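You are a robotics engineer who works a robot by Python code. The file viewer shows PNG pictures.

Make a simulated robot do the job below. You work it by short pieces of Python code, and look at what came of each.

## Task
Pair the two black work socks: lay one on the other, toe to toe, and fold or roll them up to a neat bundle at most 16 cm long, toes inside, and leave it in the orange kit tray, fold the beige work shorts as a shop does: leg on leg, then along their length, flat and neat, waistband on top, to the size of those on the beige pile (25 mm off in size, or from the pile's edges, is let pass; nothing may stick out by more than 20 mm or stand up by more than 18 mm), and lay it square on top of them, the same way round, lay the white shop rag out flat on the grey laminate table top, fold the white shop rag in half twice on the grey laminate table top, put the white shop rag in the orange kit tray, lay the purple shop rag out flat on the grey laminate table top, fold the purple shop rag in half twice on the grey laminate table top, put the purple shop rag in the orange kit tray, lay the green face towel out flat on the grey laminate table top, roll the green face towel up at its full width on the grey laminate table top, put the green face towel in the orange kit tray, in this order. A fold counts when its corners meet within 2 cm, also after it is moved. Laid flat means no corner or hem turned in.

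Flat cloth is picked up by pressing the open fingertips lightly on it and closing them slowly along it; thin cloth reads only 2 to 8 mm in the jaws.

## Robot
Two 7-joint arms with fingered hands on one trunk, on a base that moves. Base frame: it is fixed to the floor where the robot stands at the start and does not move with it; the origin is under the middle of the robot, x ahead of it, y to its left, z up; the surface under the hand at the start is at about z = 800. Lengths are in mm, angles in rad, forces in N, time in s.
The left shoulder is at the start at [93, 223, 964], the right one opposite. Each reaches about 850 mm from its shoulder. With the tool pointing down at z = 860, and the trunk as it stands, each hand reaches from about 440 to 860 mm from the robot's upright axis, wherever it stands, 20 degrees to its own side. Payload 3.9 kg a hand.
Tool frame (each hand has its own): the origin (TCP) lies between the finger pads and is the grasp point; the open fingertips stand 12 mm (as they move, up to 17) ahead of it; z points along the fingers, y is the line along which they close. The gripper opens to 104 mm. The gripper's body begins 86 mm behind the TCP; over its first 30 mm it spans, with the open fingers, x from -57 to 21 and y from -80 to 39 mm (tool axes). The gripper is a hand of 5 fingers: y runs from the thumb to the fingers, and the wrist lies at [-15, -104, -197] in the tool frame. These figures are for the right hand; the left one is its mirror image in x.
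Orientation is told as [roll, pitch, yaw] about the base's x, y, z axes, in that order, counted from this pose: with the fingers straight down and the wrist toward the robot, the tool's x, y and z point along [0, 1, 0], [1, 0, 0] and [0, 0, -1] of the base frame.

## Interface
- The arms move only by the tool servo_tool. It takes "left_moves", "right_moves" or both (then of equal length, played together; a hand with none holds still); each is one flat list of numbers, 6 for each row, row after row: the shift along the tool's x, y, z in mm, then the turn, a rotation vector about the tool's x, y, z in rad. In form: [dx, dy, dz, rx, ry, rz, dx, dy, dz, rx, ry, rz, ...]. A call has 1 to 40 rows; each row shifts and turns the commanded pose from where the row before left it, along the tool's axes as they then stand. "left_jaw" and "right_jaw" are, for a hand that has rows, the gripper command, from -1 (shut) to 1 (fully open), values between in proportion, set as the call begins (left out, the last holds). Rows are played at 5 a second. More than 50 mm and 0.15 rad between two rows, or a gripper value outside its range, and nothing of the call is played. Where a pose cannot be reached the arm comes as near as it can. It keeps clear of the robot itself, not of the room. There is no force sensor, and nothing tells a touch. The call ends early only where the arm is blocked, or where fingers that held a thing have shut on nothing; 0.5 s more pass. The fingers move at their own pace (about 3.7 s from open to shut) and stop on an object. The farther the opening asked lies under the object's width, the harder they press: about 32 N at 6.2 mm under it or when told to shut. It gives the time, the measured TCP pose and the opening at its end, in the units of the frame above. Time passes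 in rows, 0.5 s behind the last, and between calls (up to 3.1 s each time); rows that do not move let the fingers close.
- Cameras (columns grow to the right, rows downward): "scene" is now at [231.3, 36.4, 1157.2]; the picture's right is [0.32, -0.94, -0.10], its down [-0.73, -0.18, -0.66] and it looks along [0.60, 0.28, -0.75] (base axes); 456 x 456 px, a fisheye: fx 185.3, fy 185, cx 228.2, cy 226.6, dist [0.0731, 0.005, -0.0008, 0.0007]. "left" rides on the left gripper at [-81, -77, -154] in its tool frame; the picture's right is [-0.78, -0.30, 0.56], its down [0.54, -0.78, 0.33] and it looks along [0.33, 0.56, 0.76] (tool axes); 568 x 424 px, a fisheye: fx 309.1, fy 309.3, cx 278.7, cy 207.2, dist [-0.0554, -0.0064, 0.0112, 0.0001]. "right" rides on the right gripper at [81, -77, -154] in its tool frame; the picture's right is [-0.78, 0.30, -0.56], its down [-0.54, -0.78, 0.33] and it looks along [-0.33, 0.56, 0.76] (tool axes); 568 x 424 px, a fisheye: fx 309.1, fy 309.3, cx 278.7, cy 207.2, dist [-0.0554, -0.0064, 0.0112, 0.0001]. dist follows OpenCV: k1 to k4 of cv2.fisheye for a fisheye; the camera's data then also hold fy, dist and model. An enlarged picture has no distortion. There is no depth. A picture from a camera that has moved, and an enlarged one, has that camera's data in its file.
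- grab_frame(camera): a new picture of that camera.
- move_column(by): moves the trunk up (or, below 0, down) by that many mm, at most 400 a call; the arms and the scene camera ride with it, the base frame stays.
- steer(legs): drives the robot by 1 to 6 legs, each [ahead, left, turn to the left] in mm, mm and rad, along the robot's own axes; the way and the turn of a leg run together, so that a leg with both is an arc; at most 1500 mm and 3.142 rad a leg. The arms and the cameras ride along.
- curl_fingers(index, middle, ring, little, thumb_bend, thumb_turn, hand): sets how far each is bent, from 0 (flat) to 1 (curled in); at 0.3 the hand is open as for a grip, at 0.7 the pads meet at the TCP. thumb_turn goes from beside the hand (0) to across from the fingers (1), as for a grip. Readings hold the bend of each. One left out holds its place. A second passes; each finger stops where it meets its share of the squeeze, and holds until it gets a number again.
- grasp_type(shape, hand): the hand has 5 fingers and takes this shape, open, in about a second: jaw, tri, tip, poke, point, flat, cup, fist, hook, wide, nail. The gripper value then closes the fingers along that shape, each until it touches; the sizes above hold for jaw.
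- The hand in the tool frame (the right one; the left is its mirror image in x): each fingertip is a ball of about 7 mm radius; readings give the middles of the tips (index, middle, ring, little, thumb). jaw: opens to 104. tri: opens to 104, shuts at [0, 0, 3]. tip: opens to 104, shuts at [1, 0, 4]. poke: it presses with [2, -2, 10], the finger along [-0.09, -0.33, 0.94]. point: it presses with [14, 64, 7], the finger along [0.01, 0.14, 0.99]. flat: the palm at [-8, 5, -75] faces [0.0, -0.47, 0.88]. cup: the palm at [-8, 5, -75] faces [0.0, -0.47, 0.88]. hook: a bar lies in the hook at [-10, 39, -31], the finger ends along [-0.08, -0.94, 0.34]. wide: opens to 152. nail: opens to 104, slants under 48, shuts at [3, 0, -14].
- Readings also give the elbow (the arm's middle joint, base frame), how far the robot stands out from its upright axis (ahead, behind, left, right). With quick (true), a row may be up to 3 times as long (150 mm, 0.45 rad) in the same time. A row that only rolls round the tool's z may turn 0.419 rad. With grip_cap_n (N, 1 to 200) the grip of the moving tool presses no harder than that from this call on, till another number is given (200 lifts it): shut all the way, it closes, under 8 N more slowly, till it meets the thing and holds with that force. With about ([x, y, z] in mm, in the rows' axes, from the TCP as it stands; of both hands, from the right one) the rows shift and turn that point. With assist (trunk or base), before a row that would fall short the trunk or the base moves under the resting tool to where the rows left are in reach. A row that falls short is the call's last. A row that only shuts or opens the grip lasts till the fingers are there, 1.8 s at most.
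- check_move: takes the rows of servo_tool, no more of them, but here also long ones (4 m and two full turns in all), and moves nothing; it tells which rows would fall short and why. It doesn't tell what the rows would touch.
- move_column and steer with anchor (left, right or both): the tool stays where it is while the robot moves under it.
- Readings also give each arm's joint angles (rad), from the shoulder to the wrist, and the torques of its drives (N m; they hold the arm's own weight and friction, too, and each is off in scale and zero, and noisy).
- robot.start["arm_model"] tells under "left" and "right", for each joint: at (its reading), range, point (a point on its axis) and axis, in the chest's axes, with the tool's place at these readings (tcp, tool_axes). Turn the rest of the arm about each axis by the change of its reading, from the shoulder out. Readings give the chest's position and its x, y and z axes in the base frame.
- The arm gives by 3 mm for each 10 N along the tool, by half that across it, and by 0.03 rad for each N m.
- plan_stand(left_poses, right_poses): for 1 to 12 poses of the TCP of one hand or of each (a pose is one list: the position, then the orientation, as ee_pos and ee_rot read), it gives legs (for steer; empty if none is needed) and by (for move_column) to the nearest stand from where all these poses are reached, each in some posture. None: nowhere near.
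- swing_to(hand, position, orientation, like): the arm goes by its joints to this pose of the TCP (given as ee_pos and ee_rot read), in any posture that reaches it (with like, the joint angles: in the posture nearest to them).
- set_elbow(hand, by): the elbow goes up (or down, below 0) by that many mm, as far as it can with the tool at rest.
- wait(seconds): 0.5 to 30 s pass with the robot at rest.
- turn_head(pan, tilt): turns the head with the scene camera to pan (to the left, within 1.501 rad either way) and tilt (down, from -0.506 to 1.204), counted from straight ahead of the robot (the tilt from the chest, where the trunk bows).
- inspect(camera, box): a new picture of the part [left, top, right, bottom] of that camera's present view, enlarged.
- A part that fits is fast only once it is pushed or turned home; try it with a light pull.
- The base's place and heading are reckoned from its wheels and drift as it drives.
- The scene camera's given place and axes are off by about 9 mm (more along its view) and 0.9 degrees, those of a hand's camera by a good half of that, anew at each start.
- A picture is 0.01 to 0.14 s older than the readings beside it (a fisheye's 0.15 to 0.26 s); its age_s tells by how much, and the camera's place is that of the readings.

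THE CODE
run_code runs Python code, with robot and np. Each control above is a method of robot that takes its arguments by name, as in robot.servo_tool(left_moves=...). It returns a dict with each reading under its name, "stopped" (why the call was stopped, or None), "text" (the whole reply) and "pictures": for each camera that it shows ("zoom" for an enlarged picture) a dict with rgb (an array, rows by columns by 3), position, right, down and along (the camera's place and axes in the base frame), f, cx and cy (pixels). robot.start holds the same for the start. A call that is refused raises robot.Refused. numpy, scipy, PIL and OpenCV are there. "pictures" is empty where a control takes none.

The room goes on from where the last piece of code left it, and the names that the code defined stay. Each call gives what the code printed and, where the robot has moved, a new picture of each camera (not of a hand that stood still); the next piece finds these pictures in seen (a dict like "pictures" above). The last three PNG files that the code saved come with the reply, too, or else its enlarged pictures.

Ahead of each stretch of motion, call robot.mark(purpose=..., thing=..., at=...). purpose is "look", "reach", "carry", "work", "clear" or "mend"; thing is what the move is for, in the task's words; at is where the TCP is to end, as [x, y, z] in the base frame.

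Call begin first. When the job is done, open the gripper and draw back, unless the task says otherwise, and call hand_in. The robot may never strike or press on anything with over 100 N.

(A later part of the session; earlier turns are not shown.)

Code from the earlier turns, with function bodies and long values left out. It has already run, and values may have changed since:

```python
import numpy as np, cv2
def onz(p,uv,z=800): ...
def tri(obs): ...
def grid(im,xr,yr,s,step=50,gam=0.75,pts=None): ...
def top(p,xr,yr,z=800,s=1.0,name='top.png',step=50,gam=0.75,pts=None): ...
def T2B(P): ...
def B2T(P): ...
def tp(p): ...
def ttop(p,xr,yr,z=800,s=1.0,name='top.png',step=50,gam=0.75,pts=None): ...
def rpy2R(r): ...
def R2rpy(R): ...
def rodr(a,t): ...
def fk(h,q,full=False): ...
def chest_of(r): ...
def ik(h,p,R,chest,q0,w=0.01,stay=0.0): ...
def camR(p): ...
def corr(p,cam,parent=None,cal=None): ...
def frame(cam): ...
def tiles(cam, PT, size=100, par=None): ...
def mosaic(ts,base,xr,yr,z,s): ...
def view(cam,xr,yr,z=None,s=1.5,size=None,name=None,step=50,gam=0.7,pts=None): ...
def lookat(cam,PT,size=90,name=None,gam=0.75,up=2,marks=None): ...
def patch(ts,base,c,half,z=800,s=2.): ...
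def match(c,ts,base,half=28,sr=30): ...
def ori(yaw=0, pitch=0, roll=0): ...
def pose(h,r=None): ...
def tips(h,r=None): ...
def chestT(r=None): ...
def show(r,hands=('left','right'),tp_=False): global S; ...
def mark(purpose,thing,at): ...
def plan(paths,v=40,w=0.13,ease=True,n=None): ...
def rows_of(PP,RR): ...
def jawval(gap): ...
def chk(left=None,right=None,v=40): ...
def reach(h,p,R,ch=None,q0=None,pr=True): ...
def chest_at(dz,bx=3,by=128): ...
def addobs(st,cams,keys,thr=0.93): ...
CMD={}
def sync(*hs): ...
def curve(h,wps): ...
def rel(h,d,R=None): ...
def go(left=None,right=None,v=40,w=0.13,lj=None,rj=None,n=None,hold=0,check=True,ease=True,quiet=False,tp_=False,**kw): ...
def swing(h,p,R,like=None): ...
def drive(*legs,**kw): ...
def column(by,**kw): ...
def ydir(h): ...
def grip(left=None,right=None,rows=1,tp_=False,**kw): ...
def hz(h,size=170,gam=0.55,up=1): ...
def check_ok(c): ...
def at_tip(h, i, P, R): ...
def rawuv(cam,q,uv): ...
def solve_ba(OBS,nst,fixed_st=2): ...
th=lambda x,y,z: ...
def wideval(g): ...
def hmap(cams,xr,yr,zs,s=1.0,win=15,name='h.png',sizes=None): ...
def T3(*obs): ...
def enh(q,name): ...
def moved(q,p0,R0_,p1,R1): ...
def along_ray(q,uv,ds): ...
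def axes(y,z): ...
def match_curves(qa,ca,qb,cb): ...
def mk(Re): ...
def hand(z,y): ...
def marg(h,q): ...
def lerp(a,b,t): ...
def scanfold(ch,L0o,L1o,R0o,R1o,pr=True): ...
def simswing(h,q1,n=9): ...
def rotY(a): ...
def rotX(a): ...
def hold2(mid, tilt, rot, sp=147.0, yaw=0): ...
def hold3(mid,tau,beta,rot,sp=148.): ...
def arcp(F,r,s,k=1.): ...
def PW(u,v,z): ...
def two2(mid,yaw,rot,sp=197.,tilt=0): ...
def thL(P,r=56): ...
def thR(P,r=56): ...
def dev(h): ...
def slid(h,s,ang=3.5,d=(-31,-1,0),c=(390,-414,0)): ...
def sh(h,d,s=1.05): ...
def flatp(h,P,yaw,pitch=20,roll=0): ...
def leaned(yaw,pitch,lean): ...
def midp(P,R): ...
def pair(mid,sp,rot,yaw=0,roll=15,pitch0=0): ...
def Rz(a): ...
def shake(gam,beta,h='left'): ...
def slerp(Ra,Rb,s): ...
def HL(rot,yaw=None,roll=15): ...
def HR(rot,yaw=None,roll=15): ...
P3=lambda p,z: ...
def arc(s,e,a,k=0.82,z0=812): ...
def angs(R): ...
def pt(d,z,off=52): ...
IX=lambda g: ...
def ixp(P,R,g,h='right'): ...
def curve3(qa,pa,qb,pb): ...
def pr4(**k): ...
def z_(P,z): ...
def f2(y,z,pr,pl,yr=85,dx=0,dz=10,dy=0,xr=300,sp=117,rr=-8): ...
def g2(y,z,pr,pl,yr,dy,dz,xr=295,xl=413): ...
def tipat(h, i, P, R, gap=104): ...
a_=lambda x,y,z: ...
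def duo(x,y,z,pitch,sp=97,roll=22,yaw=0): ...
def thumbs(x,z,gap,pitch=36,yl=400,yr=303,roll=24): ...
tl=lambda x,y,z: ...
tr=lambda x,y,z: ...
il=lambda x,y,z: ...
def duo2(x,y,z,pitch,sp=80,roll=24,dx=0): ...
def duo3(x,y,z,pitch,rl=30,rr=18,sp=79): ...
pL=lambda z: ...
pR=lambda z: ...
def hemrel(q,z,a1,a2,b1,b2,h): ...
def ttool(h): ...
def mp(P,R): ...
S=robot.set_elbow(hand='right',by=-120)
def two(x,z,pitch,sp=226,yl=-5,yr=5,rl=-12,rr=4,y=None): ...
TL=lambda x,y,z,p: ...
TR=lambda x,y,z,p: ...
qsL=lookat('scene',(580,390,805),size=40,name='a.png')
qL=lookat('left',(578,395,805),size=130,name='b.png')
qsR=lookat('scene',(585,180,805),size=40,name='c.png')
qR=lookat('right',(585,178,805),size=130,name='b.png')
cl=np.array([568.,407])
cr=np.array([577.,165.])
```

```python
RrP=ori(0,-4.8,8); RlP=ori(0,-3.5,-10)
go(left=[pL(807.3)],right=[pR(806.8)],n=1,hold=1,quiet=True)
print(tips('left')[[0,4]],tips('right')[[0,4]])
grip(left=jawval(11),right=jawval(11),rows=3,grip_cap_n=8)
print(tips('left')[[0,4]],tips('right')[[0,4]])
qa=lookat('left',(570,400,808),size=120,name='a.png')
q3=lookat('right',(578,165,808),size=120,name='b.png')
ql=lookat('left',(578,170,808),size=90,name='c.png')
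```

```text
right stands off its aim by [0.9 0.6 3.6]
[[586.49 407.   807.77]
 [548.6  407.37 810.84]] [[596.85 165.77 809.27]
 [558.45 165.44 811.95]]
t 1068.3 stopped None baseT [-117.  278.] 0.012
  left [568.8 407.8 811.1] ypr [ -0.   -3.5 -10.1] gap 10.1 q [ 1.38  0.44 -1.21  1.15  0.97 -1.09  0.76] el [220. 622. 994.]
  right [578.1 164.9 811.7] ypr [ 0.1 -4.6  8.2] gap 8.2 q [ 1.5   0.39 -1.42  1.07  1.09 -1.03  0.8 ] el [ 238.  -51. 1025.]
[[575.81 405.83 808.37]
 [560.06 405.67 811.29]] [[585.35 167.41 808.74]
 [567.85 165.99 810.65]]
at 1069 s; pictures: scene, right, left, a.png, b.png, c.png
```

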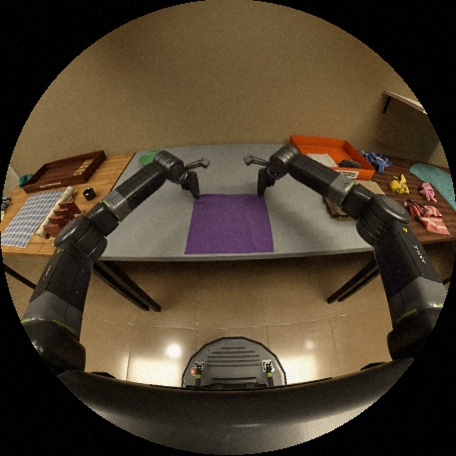

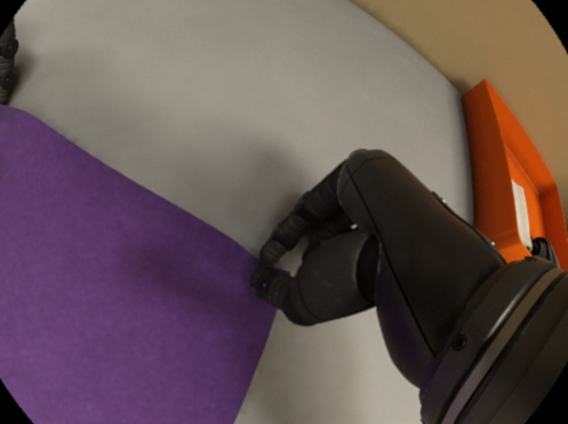

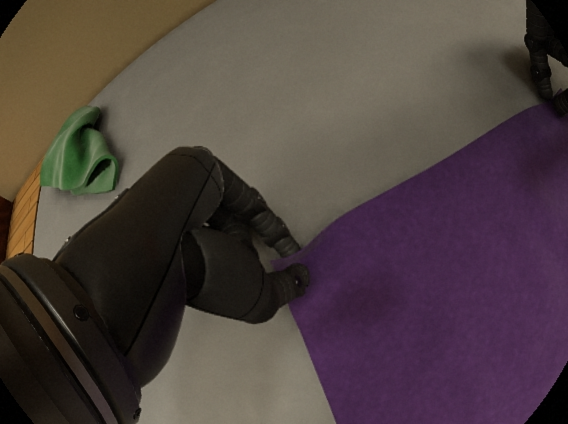

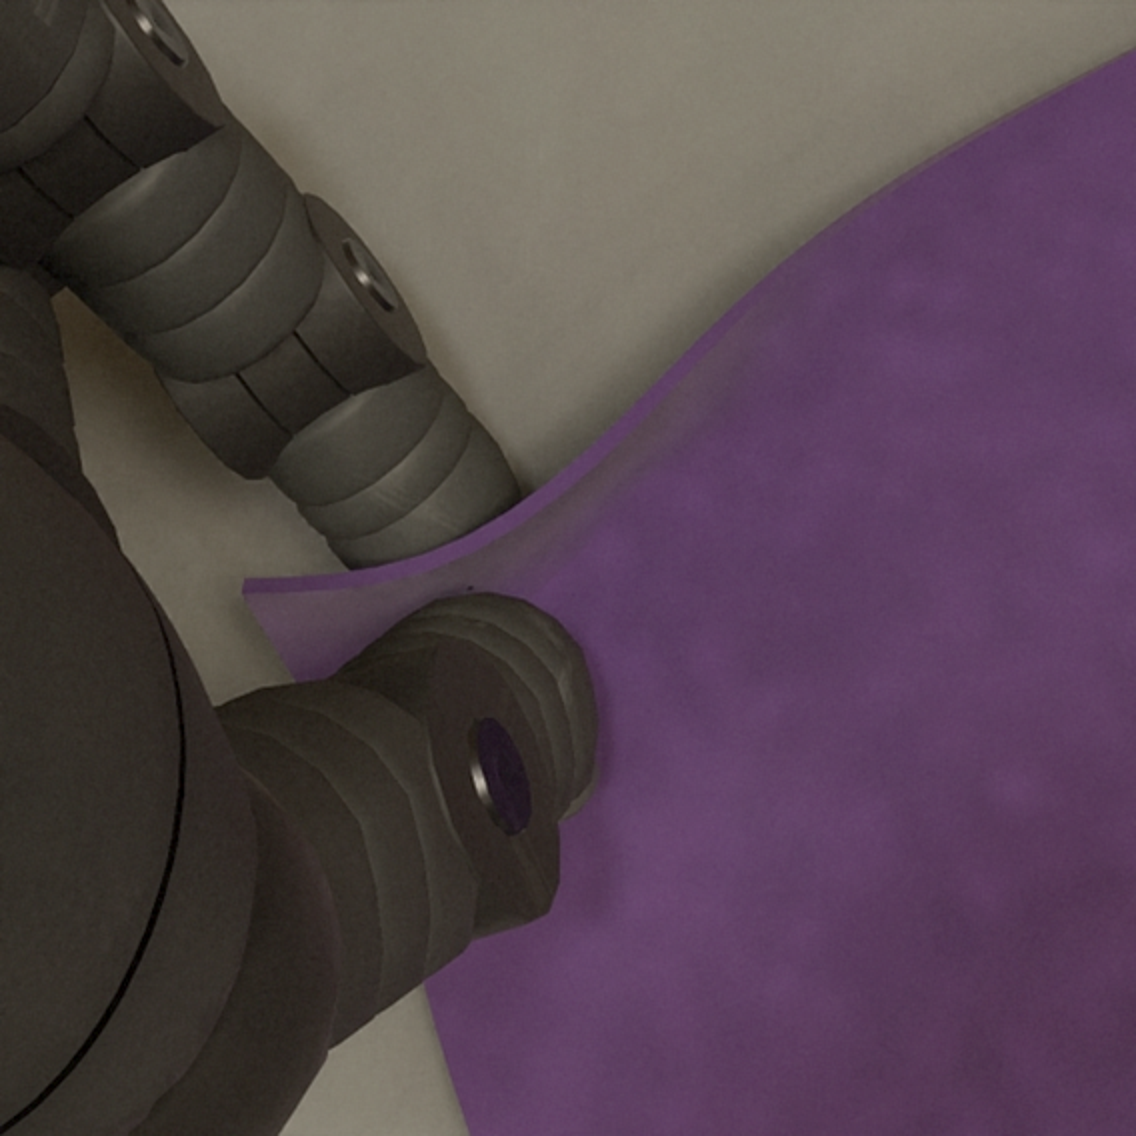

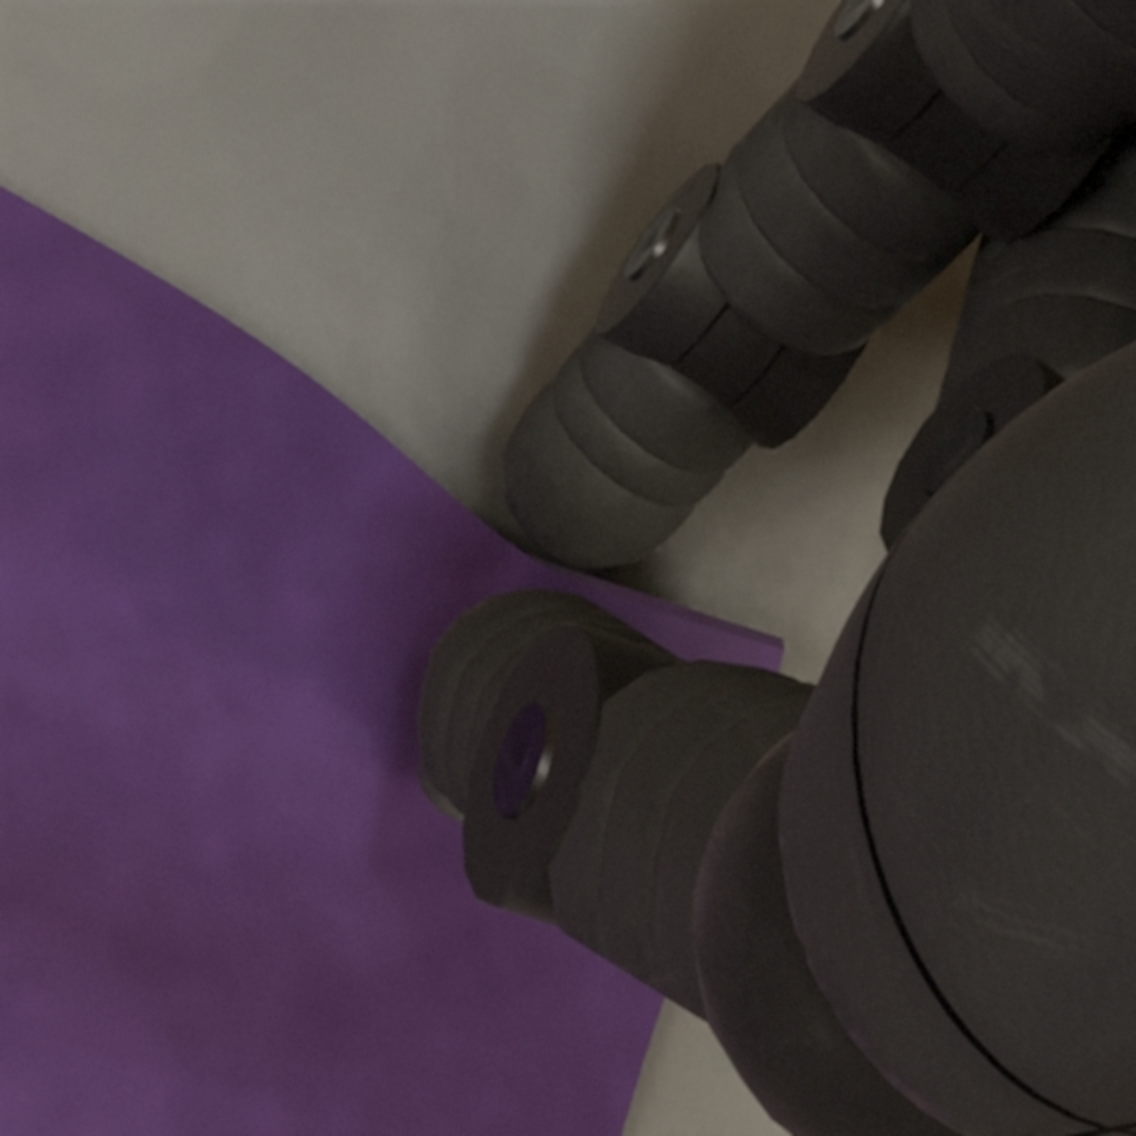

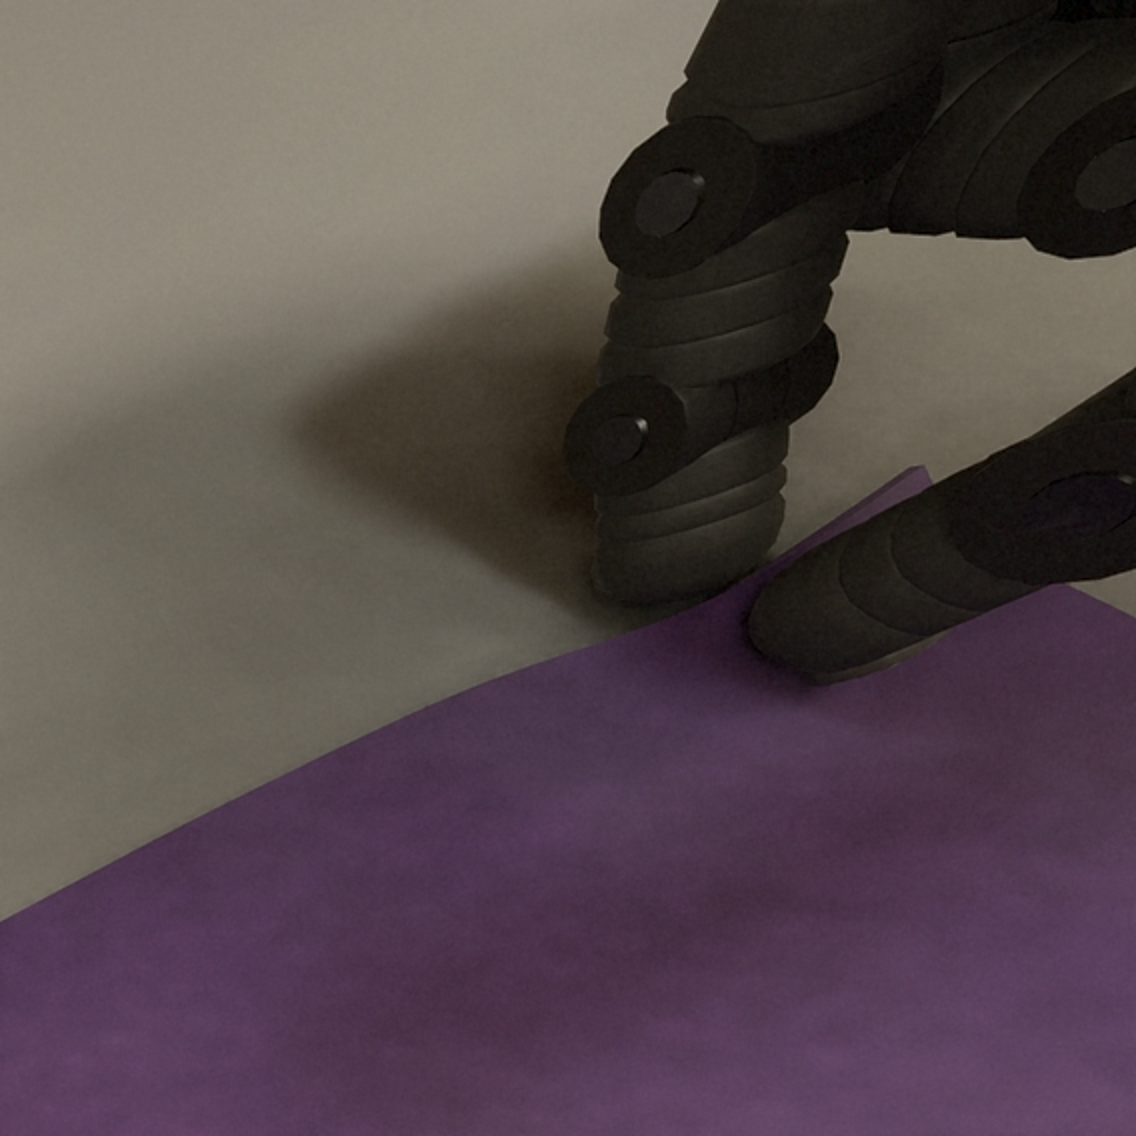

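```python
import inspect as _i
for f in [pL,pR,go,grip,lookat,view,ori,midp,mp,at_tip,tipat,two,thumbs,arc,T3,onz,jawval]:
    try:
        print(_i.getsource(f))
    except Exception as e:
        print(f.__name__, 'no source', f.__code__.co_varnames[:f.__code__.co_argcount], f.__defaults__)
print(cl,cr)
print(pose('left'),pose('right'))
print(tips('left'),tips('right'))
```

```text
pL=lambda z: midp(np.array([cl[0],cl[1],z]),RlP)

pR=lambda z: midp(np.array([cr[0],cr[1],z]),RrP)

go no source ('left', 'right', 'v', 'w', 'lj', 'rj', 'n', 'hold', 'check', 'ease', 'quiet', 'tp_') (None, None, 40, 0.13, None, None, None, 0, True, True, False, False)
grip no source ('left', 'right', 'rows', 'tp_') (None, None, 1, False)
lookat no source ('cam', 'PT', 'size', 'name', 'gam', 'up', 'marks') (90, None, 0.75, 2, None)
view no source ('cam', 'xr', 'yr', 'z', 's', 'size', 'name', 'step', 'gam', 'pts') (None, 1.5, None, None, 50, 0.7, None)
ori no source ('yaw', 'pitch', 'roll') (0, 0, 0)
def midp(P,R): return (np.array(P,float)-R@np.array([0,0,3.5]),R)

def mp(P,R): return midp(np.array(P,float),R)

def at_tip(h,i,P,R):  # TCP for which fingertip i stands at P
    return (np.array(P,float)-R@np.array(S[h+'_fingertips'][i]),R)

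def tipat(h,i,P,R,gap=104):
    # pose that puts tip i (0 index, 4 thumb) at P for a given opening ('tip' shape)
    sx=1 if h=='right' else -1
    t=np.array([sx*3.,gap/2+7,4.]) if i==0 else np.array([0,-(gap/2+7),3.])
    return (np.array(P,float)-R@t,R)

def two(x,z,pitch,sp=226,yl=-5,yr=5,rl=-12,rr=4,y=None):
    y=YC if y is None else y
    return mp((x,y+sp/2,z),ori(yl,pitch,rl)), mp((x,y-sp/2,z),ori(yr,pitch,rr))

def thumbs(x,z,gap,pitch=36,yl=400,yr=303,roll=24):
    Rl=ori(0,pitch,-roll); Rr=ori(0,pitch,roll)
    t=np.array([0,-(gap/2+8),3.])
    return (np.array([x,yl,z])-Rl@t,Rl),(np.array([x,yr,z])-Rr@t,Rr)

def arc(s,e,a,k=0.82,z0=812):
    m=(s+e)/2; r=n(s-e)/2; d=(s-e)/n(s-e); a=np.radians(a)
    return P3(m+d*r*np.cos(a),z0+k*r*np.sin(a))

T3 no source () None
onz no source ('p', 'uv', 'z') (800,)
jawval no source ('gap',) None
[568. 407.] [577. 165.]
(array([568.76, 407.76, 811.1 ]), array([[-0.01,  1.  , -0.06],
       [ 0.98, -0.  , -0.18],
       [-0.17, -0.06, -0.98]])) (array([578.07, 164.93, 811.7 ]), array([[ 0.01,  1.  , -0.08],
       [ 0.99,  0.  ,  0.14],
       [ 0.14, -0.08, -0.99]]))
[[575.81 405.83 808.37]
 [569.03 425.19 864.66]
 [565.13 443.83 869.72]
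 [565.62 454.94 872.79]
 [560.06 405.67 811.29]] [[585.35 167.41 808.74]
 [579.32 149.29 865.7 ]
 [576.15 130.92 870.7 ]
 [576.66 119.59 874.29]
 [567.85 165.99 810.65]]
at 1069 s; pictures: none, as the robot has not moved
```

```python
qa=lookat('right',(578,165,803),size=70,name='a.png')
qb=lookat('left',(568,407,803),size=70,name='b.png')
view('scene',(280,640),(100,470),z=801,s=2.2,name='c.png')
```

```text
at 1069 s; pictures: a.png, b.png, c.png
```

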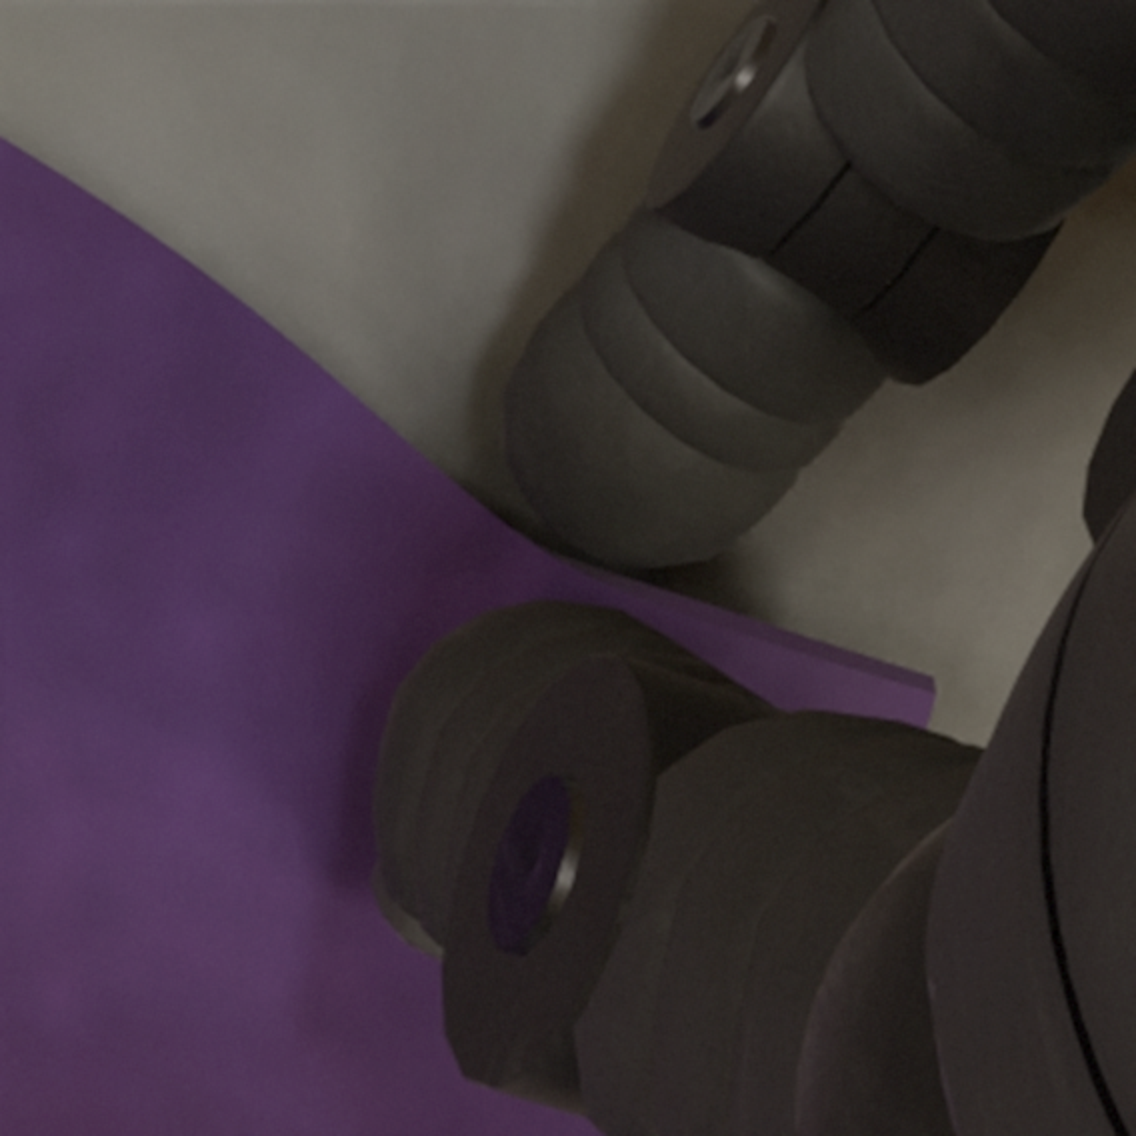

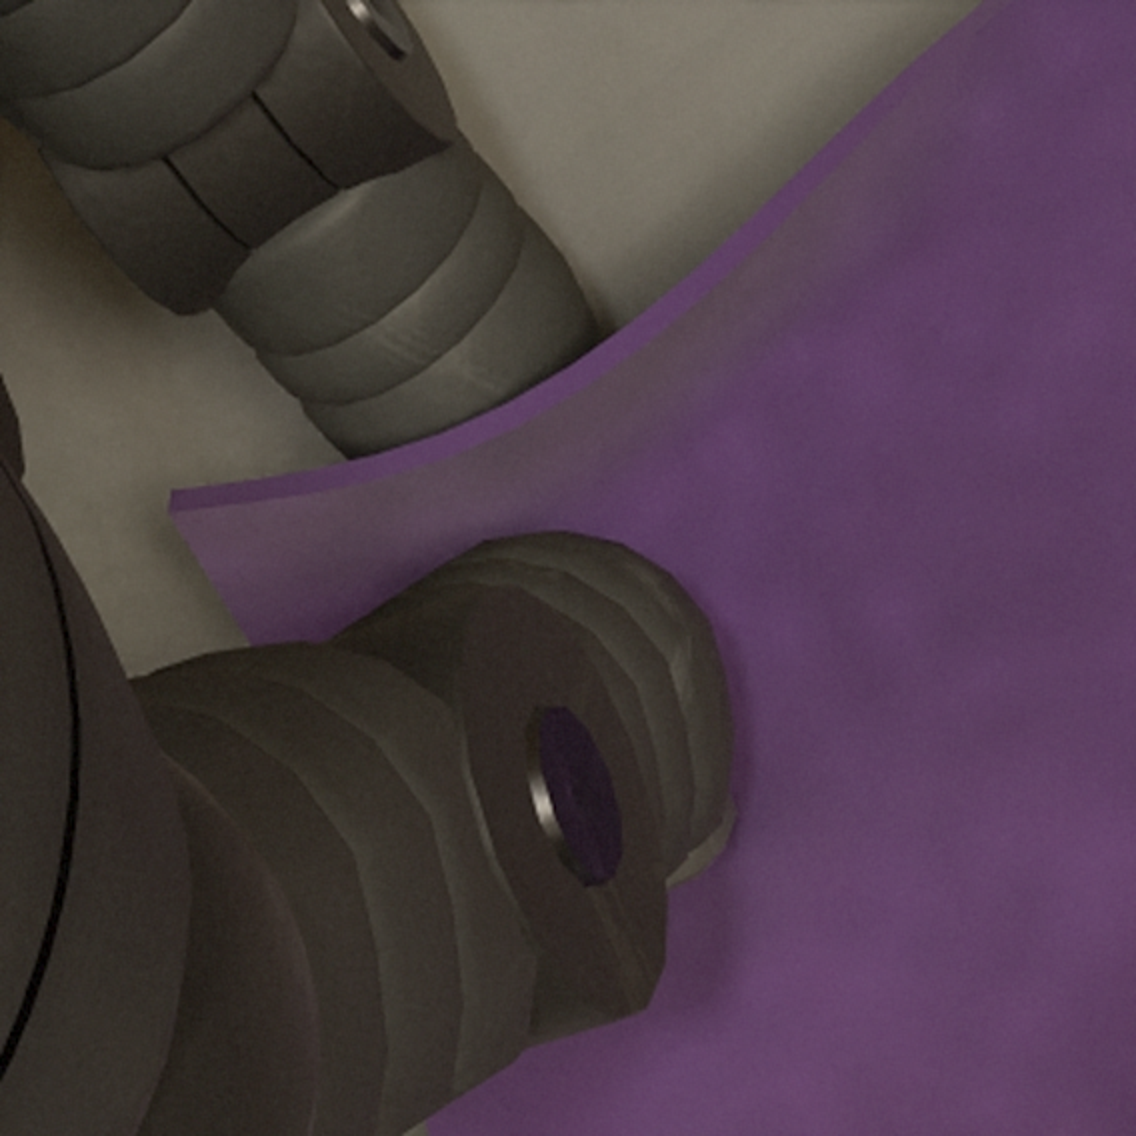

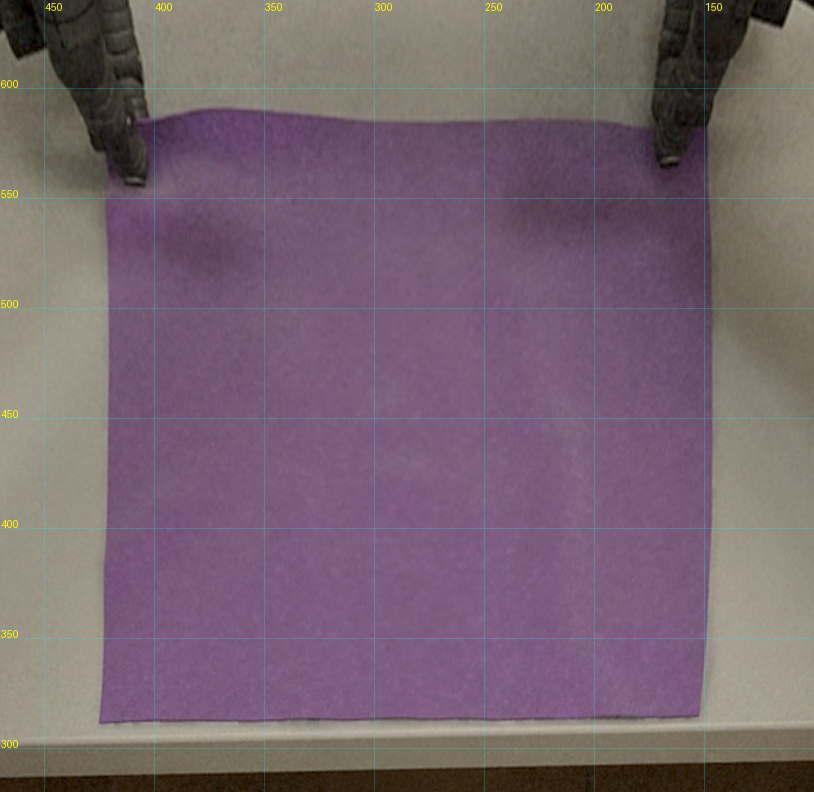

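```python
mark('work','purple shop rag, far left corner',(568,407,807))
r=grip(left=-1,rows=1,grip_cap_n=8)
print({k:S[k] for k in S if 'open' in k or 'jaw' in k or 'grip' in k})
print(tips('left')[[0,4]])
qb=lookat('left',(568,407,803),size=70,name='b.png')
```

```text
t 1069.7 stopped None baseT [-117.  278.] 0.012
  left [568.8 407.5 811.1] ypr [ -0.   -3.5 -10.1] gap 8.6 q [ 1.38  0.44 -1.21  1.15  0.97 -1.09  0.76] el [220. 622. 994.]
{}
[[575.84 405.61 808.37]
 [560.42 406.57 810.16]]
at 1070 s; pictures: scene, b.png
```

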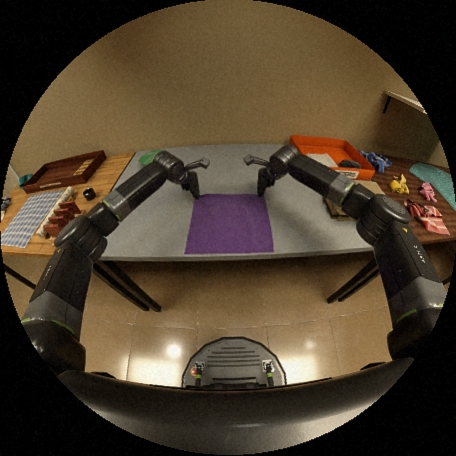

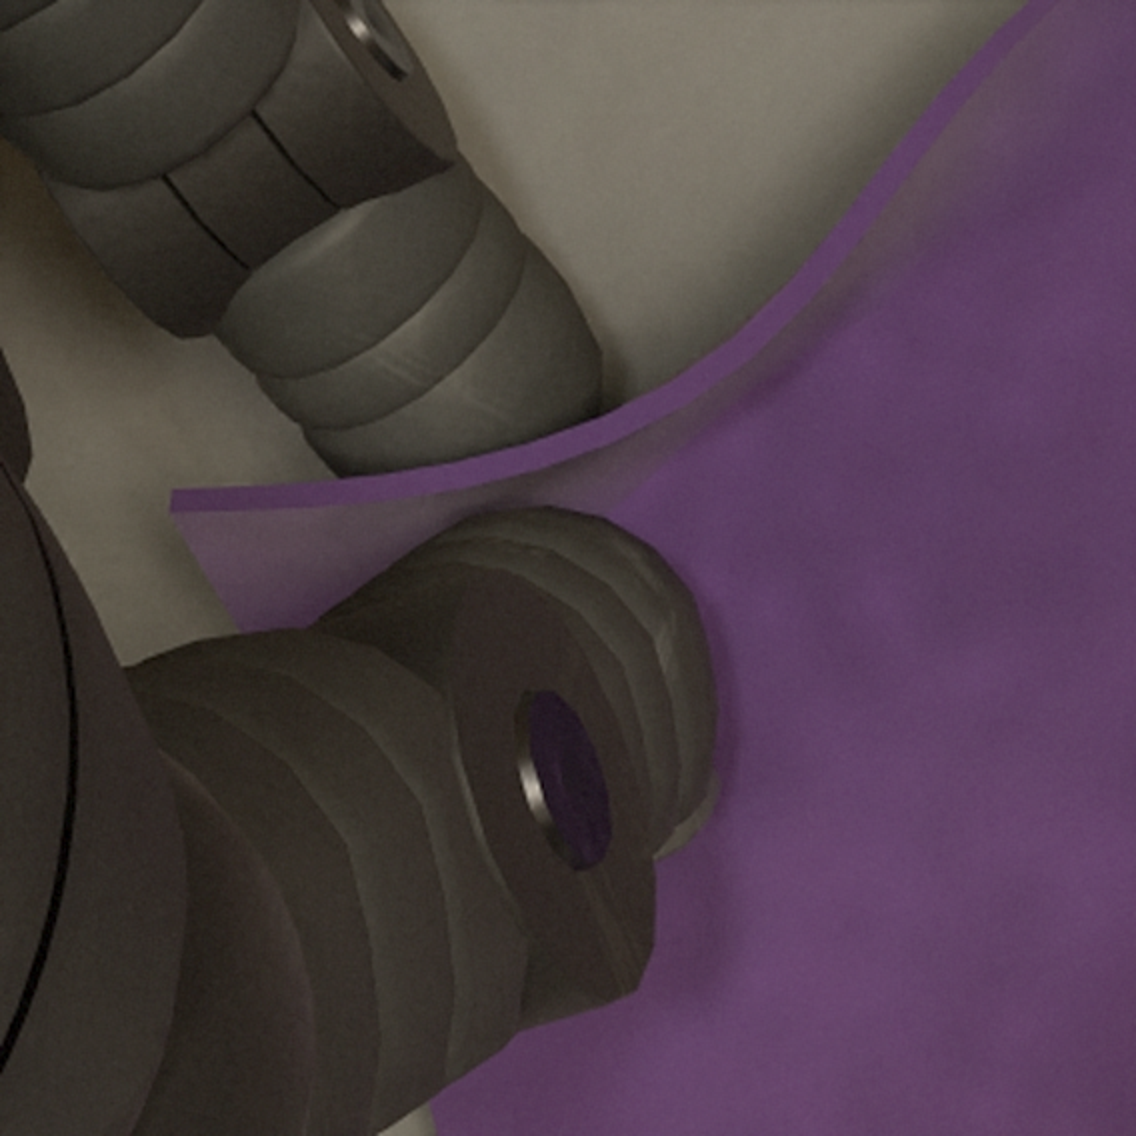

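```python
print([k for k in S.keys()])
mark('work','purple shop rag, far left corner',(564,403,838))
RrT=ori(0,-12,8)
go(left=[mp((568,406,814),RlP),mp((565,404,838),ori(0,0,-14))],
   right=[mp((578,165,812),RrP),mp((590,185,824),RrT)],n=6,hold=3,lj=-1,rj=jawval(20),grip_cap_n=8)
print(tips('left')[[0,4]],tips('right')[[0,4]])
qb=lookat('left',(565,380,825),size=130,name='b.png')
qa=lookat('right',(580,280,810),size=280,name='a.png')
view('scene',(280,680),(100,470),z=801,s=2.2,name='c.png')
```

```text
['stopped', 'text', 'time', 'left_ee_pos', 'left_ee_rot', 'left_finger_gap', 'left_shape', 'left_bend', 'left_fingertips', 'left_joint angles', 'left_joint torques', 'left_elbow', 'right_ee_pos', 'right_ee_rot', 'right_finger_gap', 'right_shape', 'right_bend', 'right_fingertips', 'right_joint angles', 'right_joint torques', 'right_elbow', "left joints allow a turn about the tool's z of", 'trunk travel left (down, up)', 'robot x, y, heading', 'stands out', 'chest position', 'chest axes', 'head pan, tilt', 'pictures']
t 1072.0 stopped None baseT [-117.  278.] 0.012
  left [565.9 404.8 841.6] ypr [ -0.   -0.  -14.2] gap 1.1 q [ 1.38  0.49 -1.16  1.26  0.96 -1.07  0.81] el [212. 640. 995.]
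  right [591.9 184.6 827.3] ypr [  0.1 -11.8   8.1] gap 17.9 q [ 1.56  0.21 -1.37  0.74  1.23 -1.14  0.61] el [ 254.    8. 1041.]
[[571.67 401.34 838.24]
 [558.97 403.45 838.43]] [[607.82 185.04 820.22]
 [573.2  185.11 828.61]]
at 1072 s; pictures: scene, right, left, b.png, a.png, c.png
```

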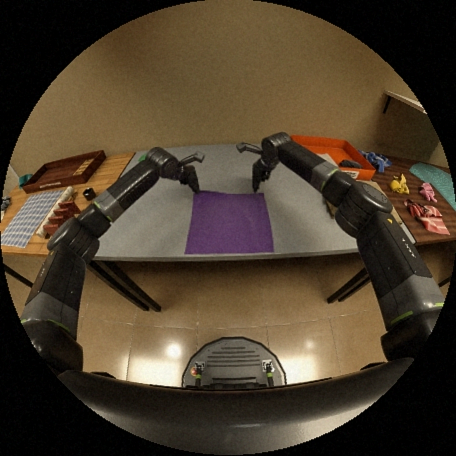

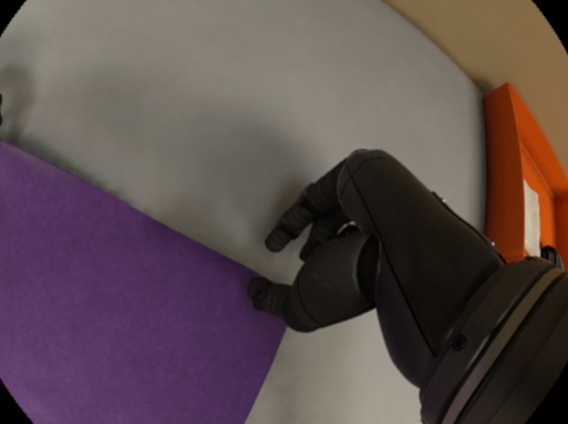

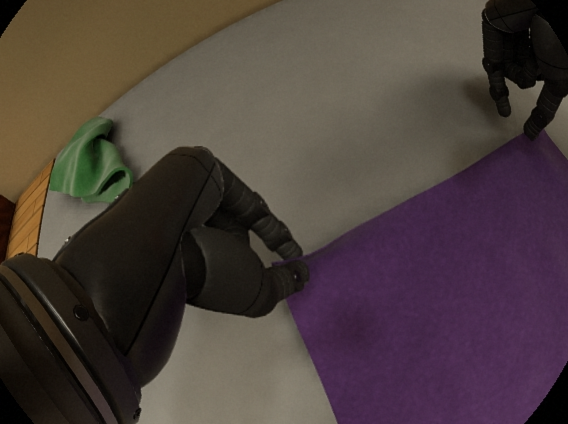

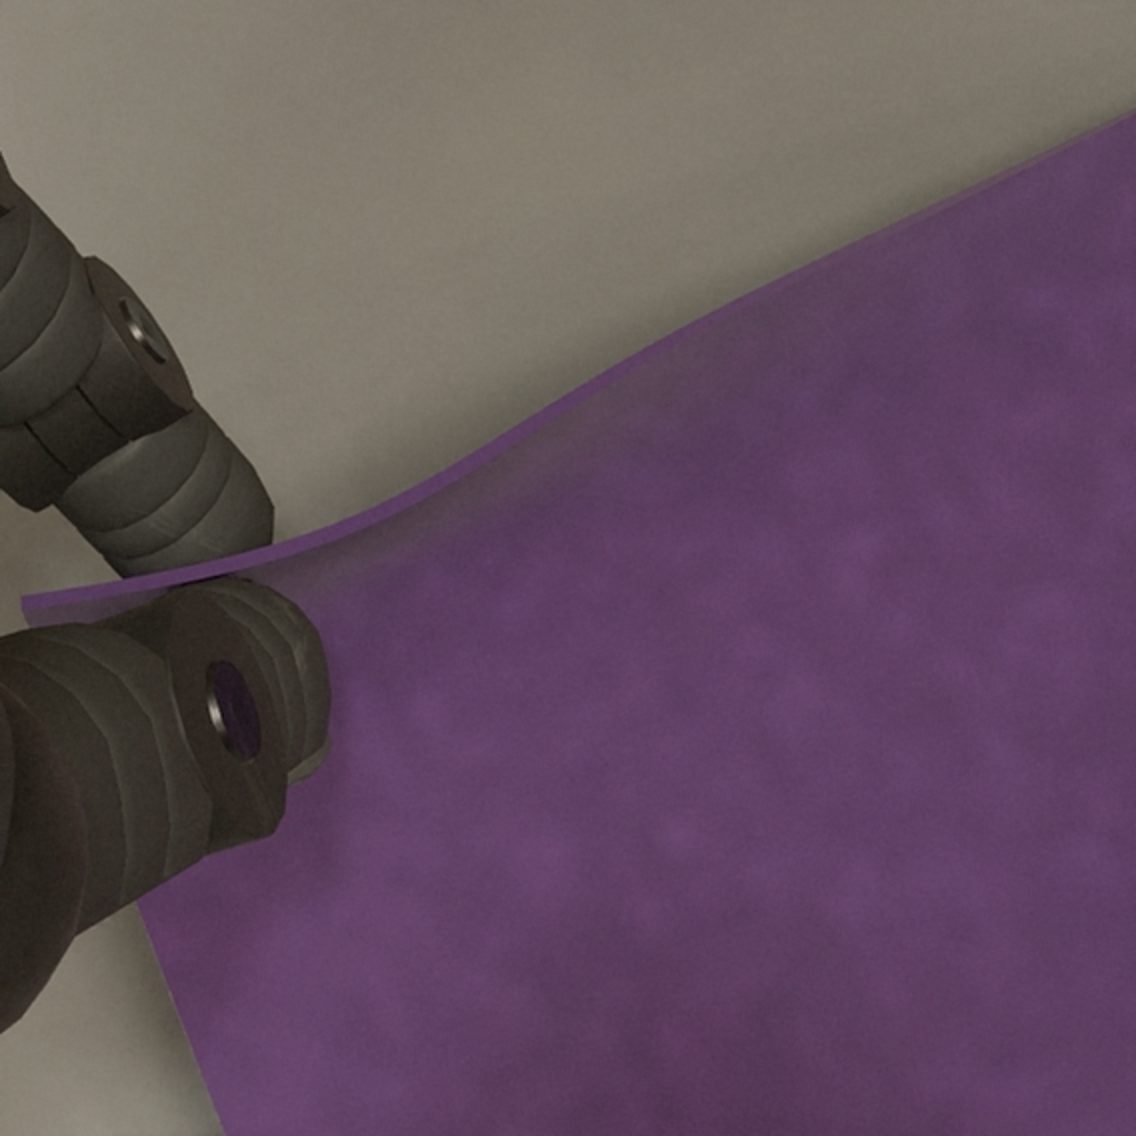

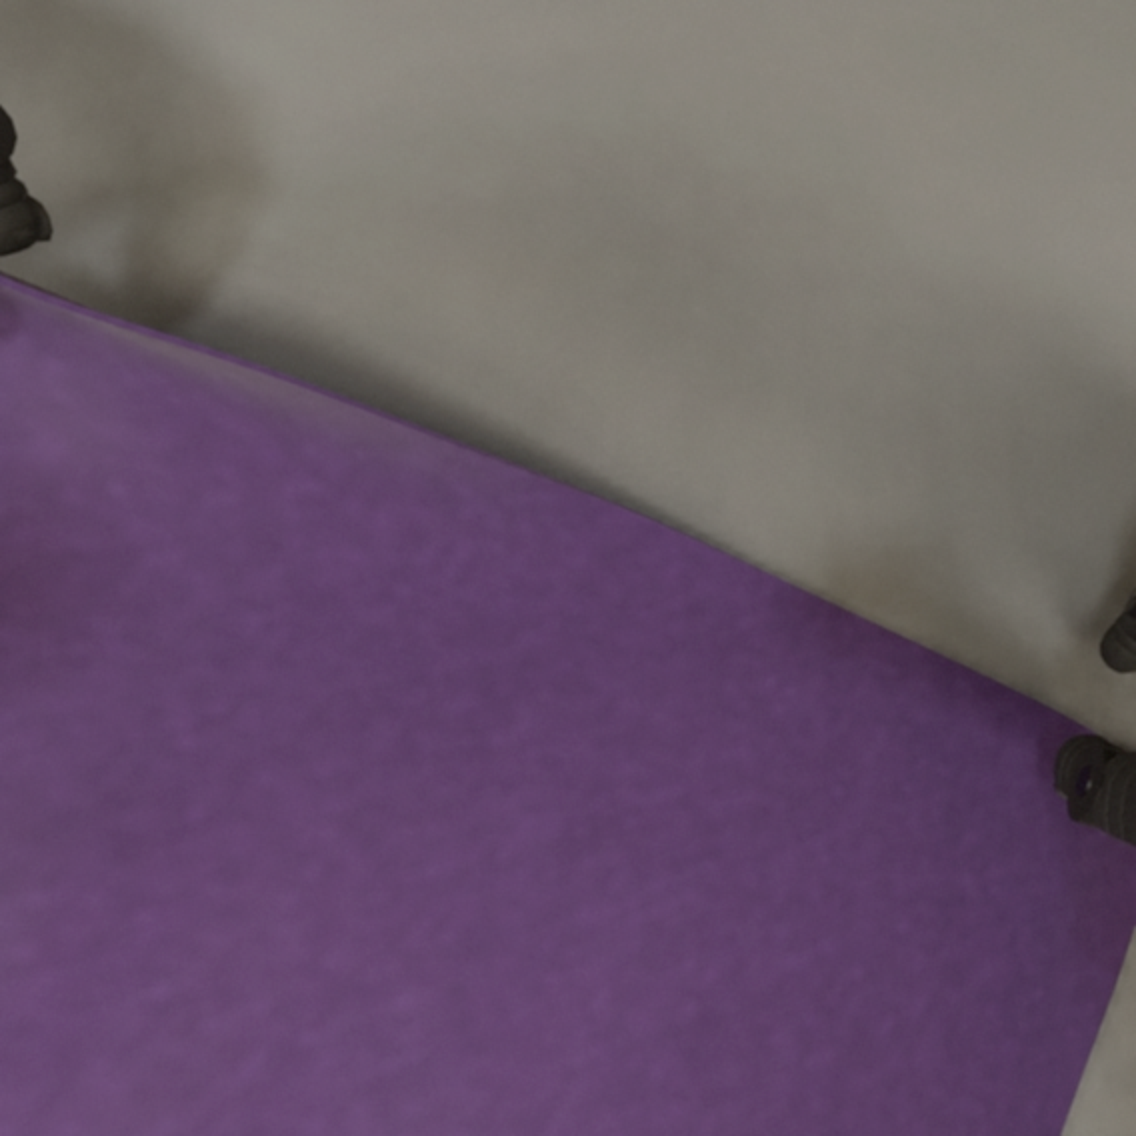

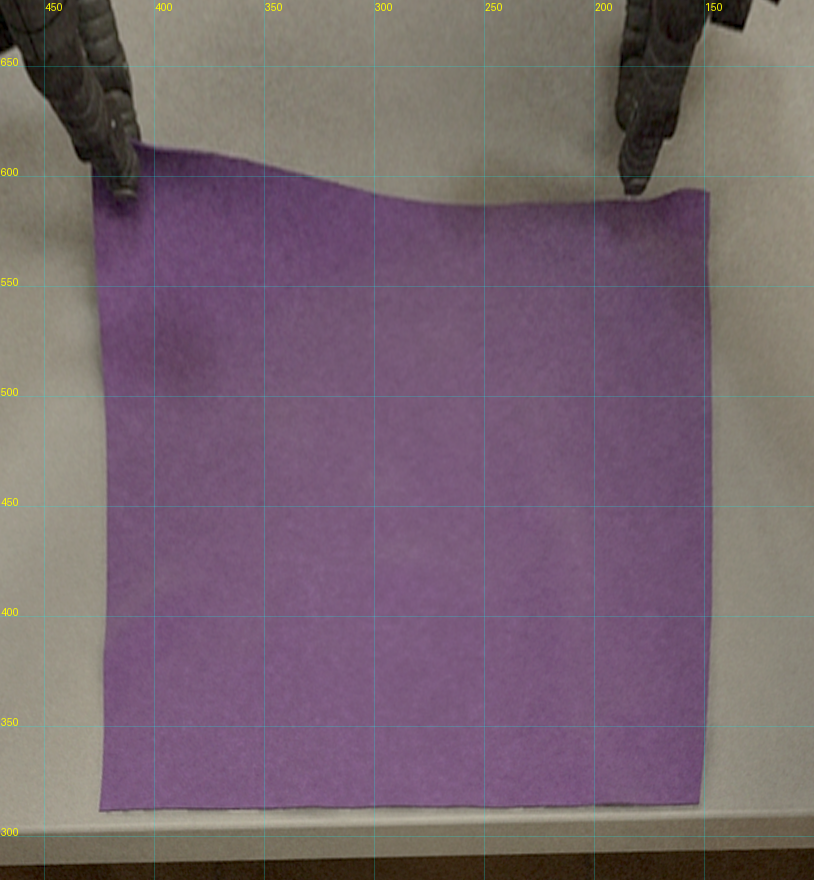

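```python
qa=lookat('left',(582,170,803),size=110,name='a.png')
qb=lookat('right',(582,165,803),size=110,name='b.png')
qc=lookat('scene',(582,170,803),size=130,name='c.png')
print(qa['position'] if isinstance(qa,dict) else type(qa))
```

```text
[ 491.23  370.83 1014.92]
at 1072 s; pictures: a.png, b.png, c.png
```

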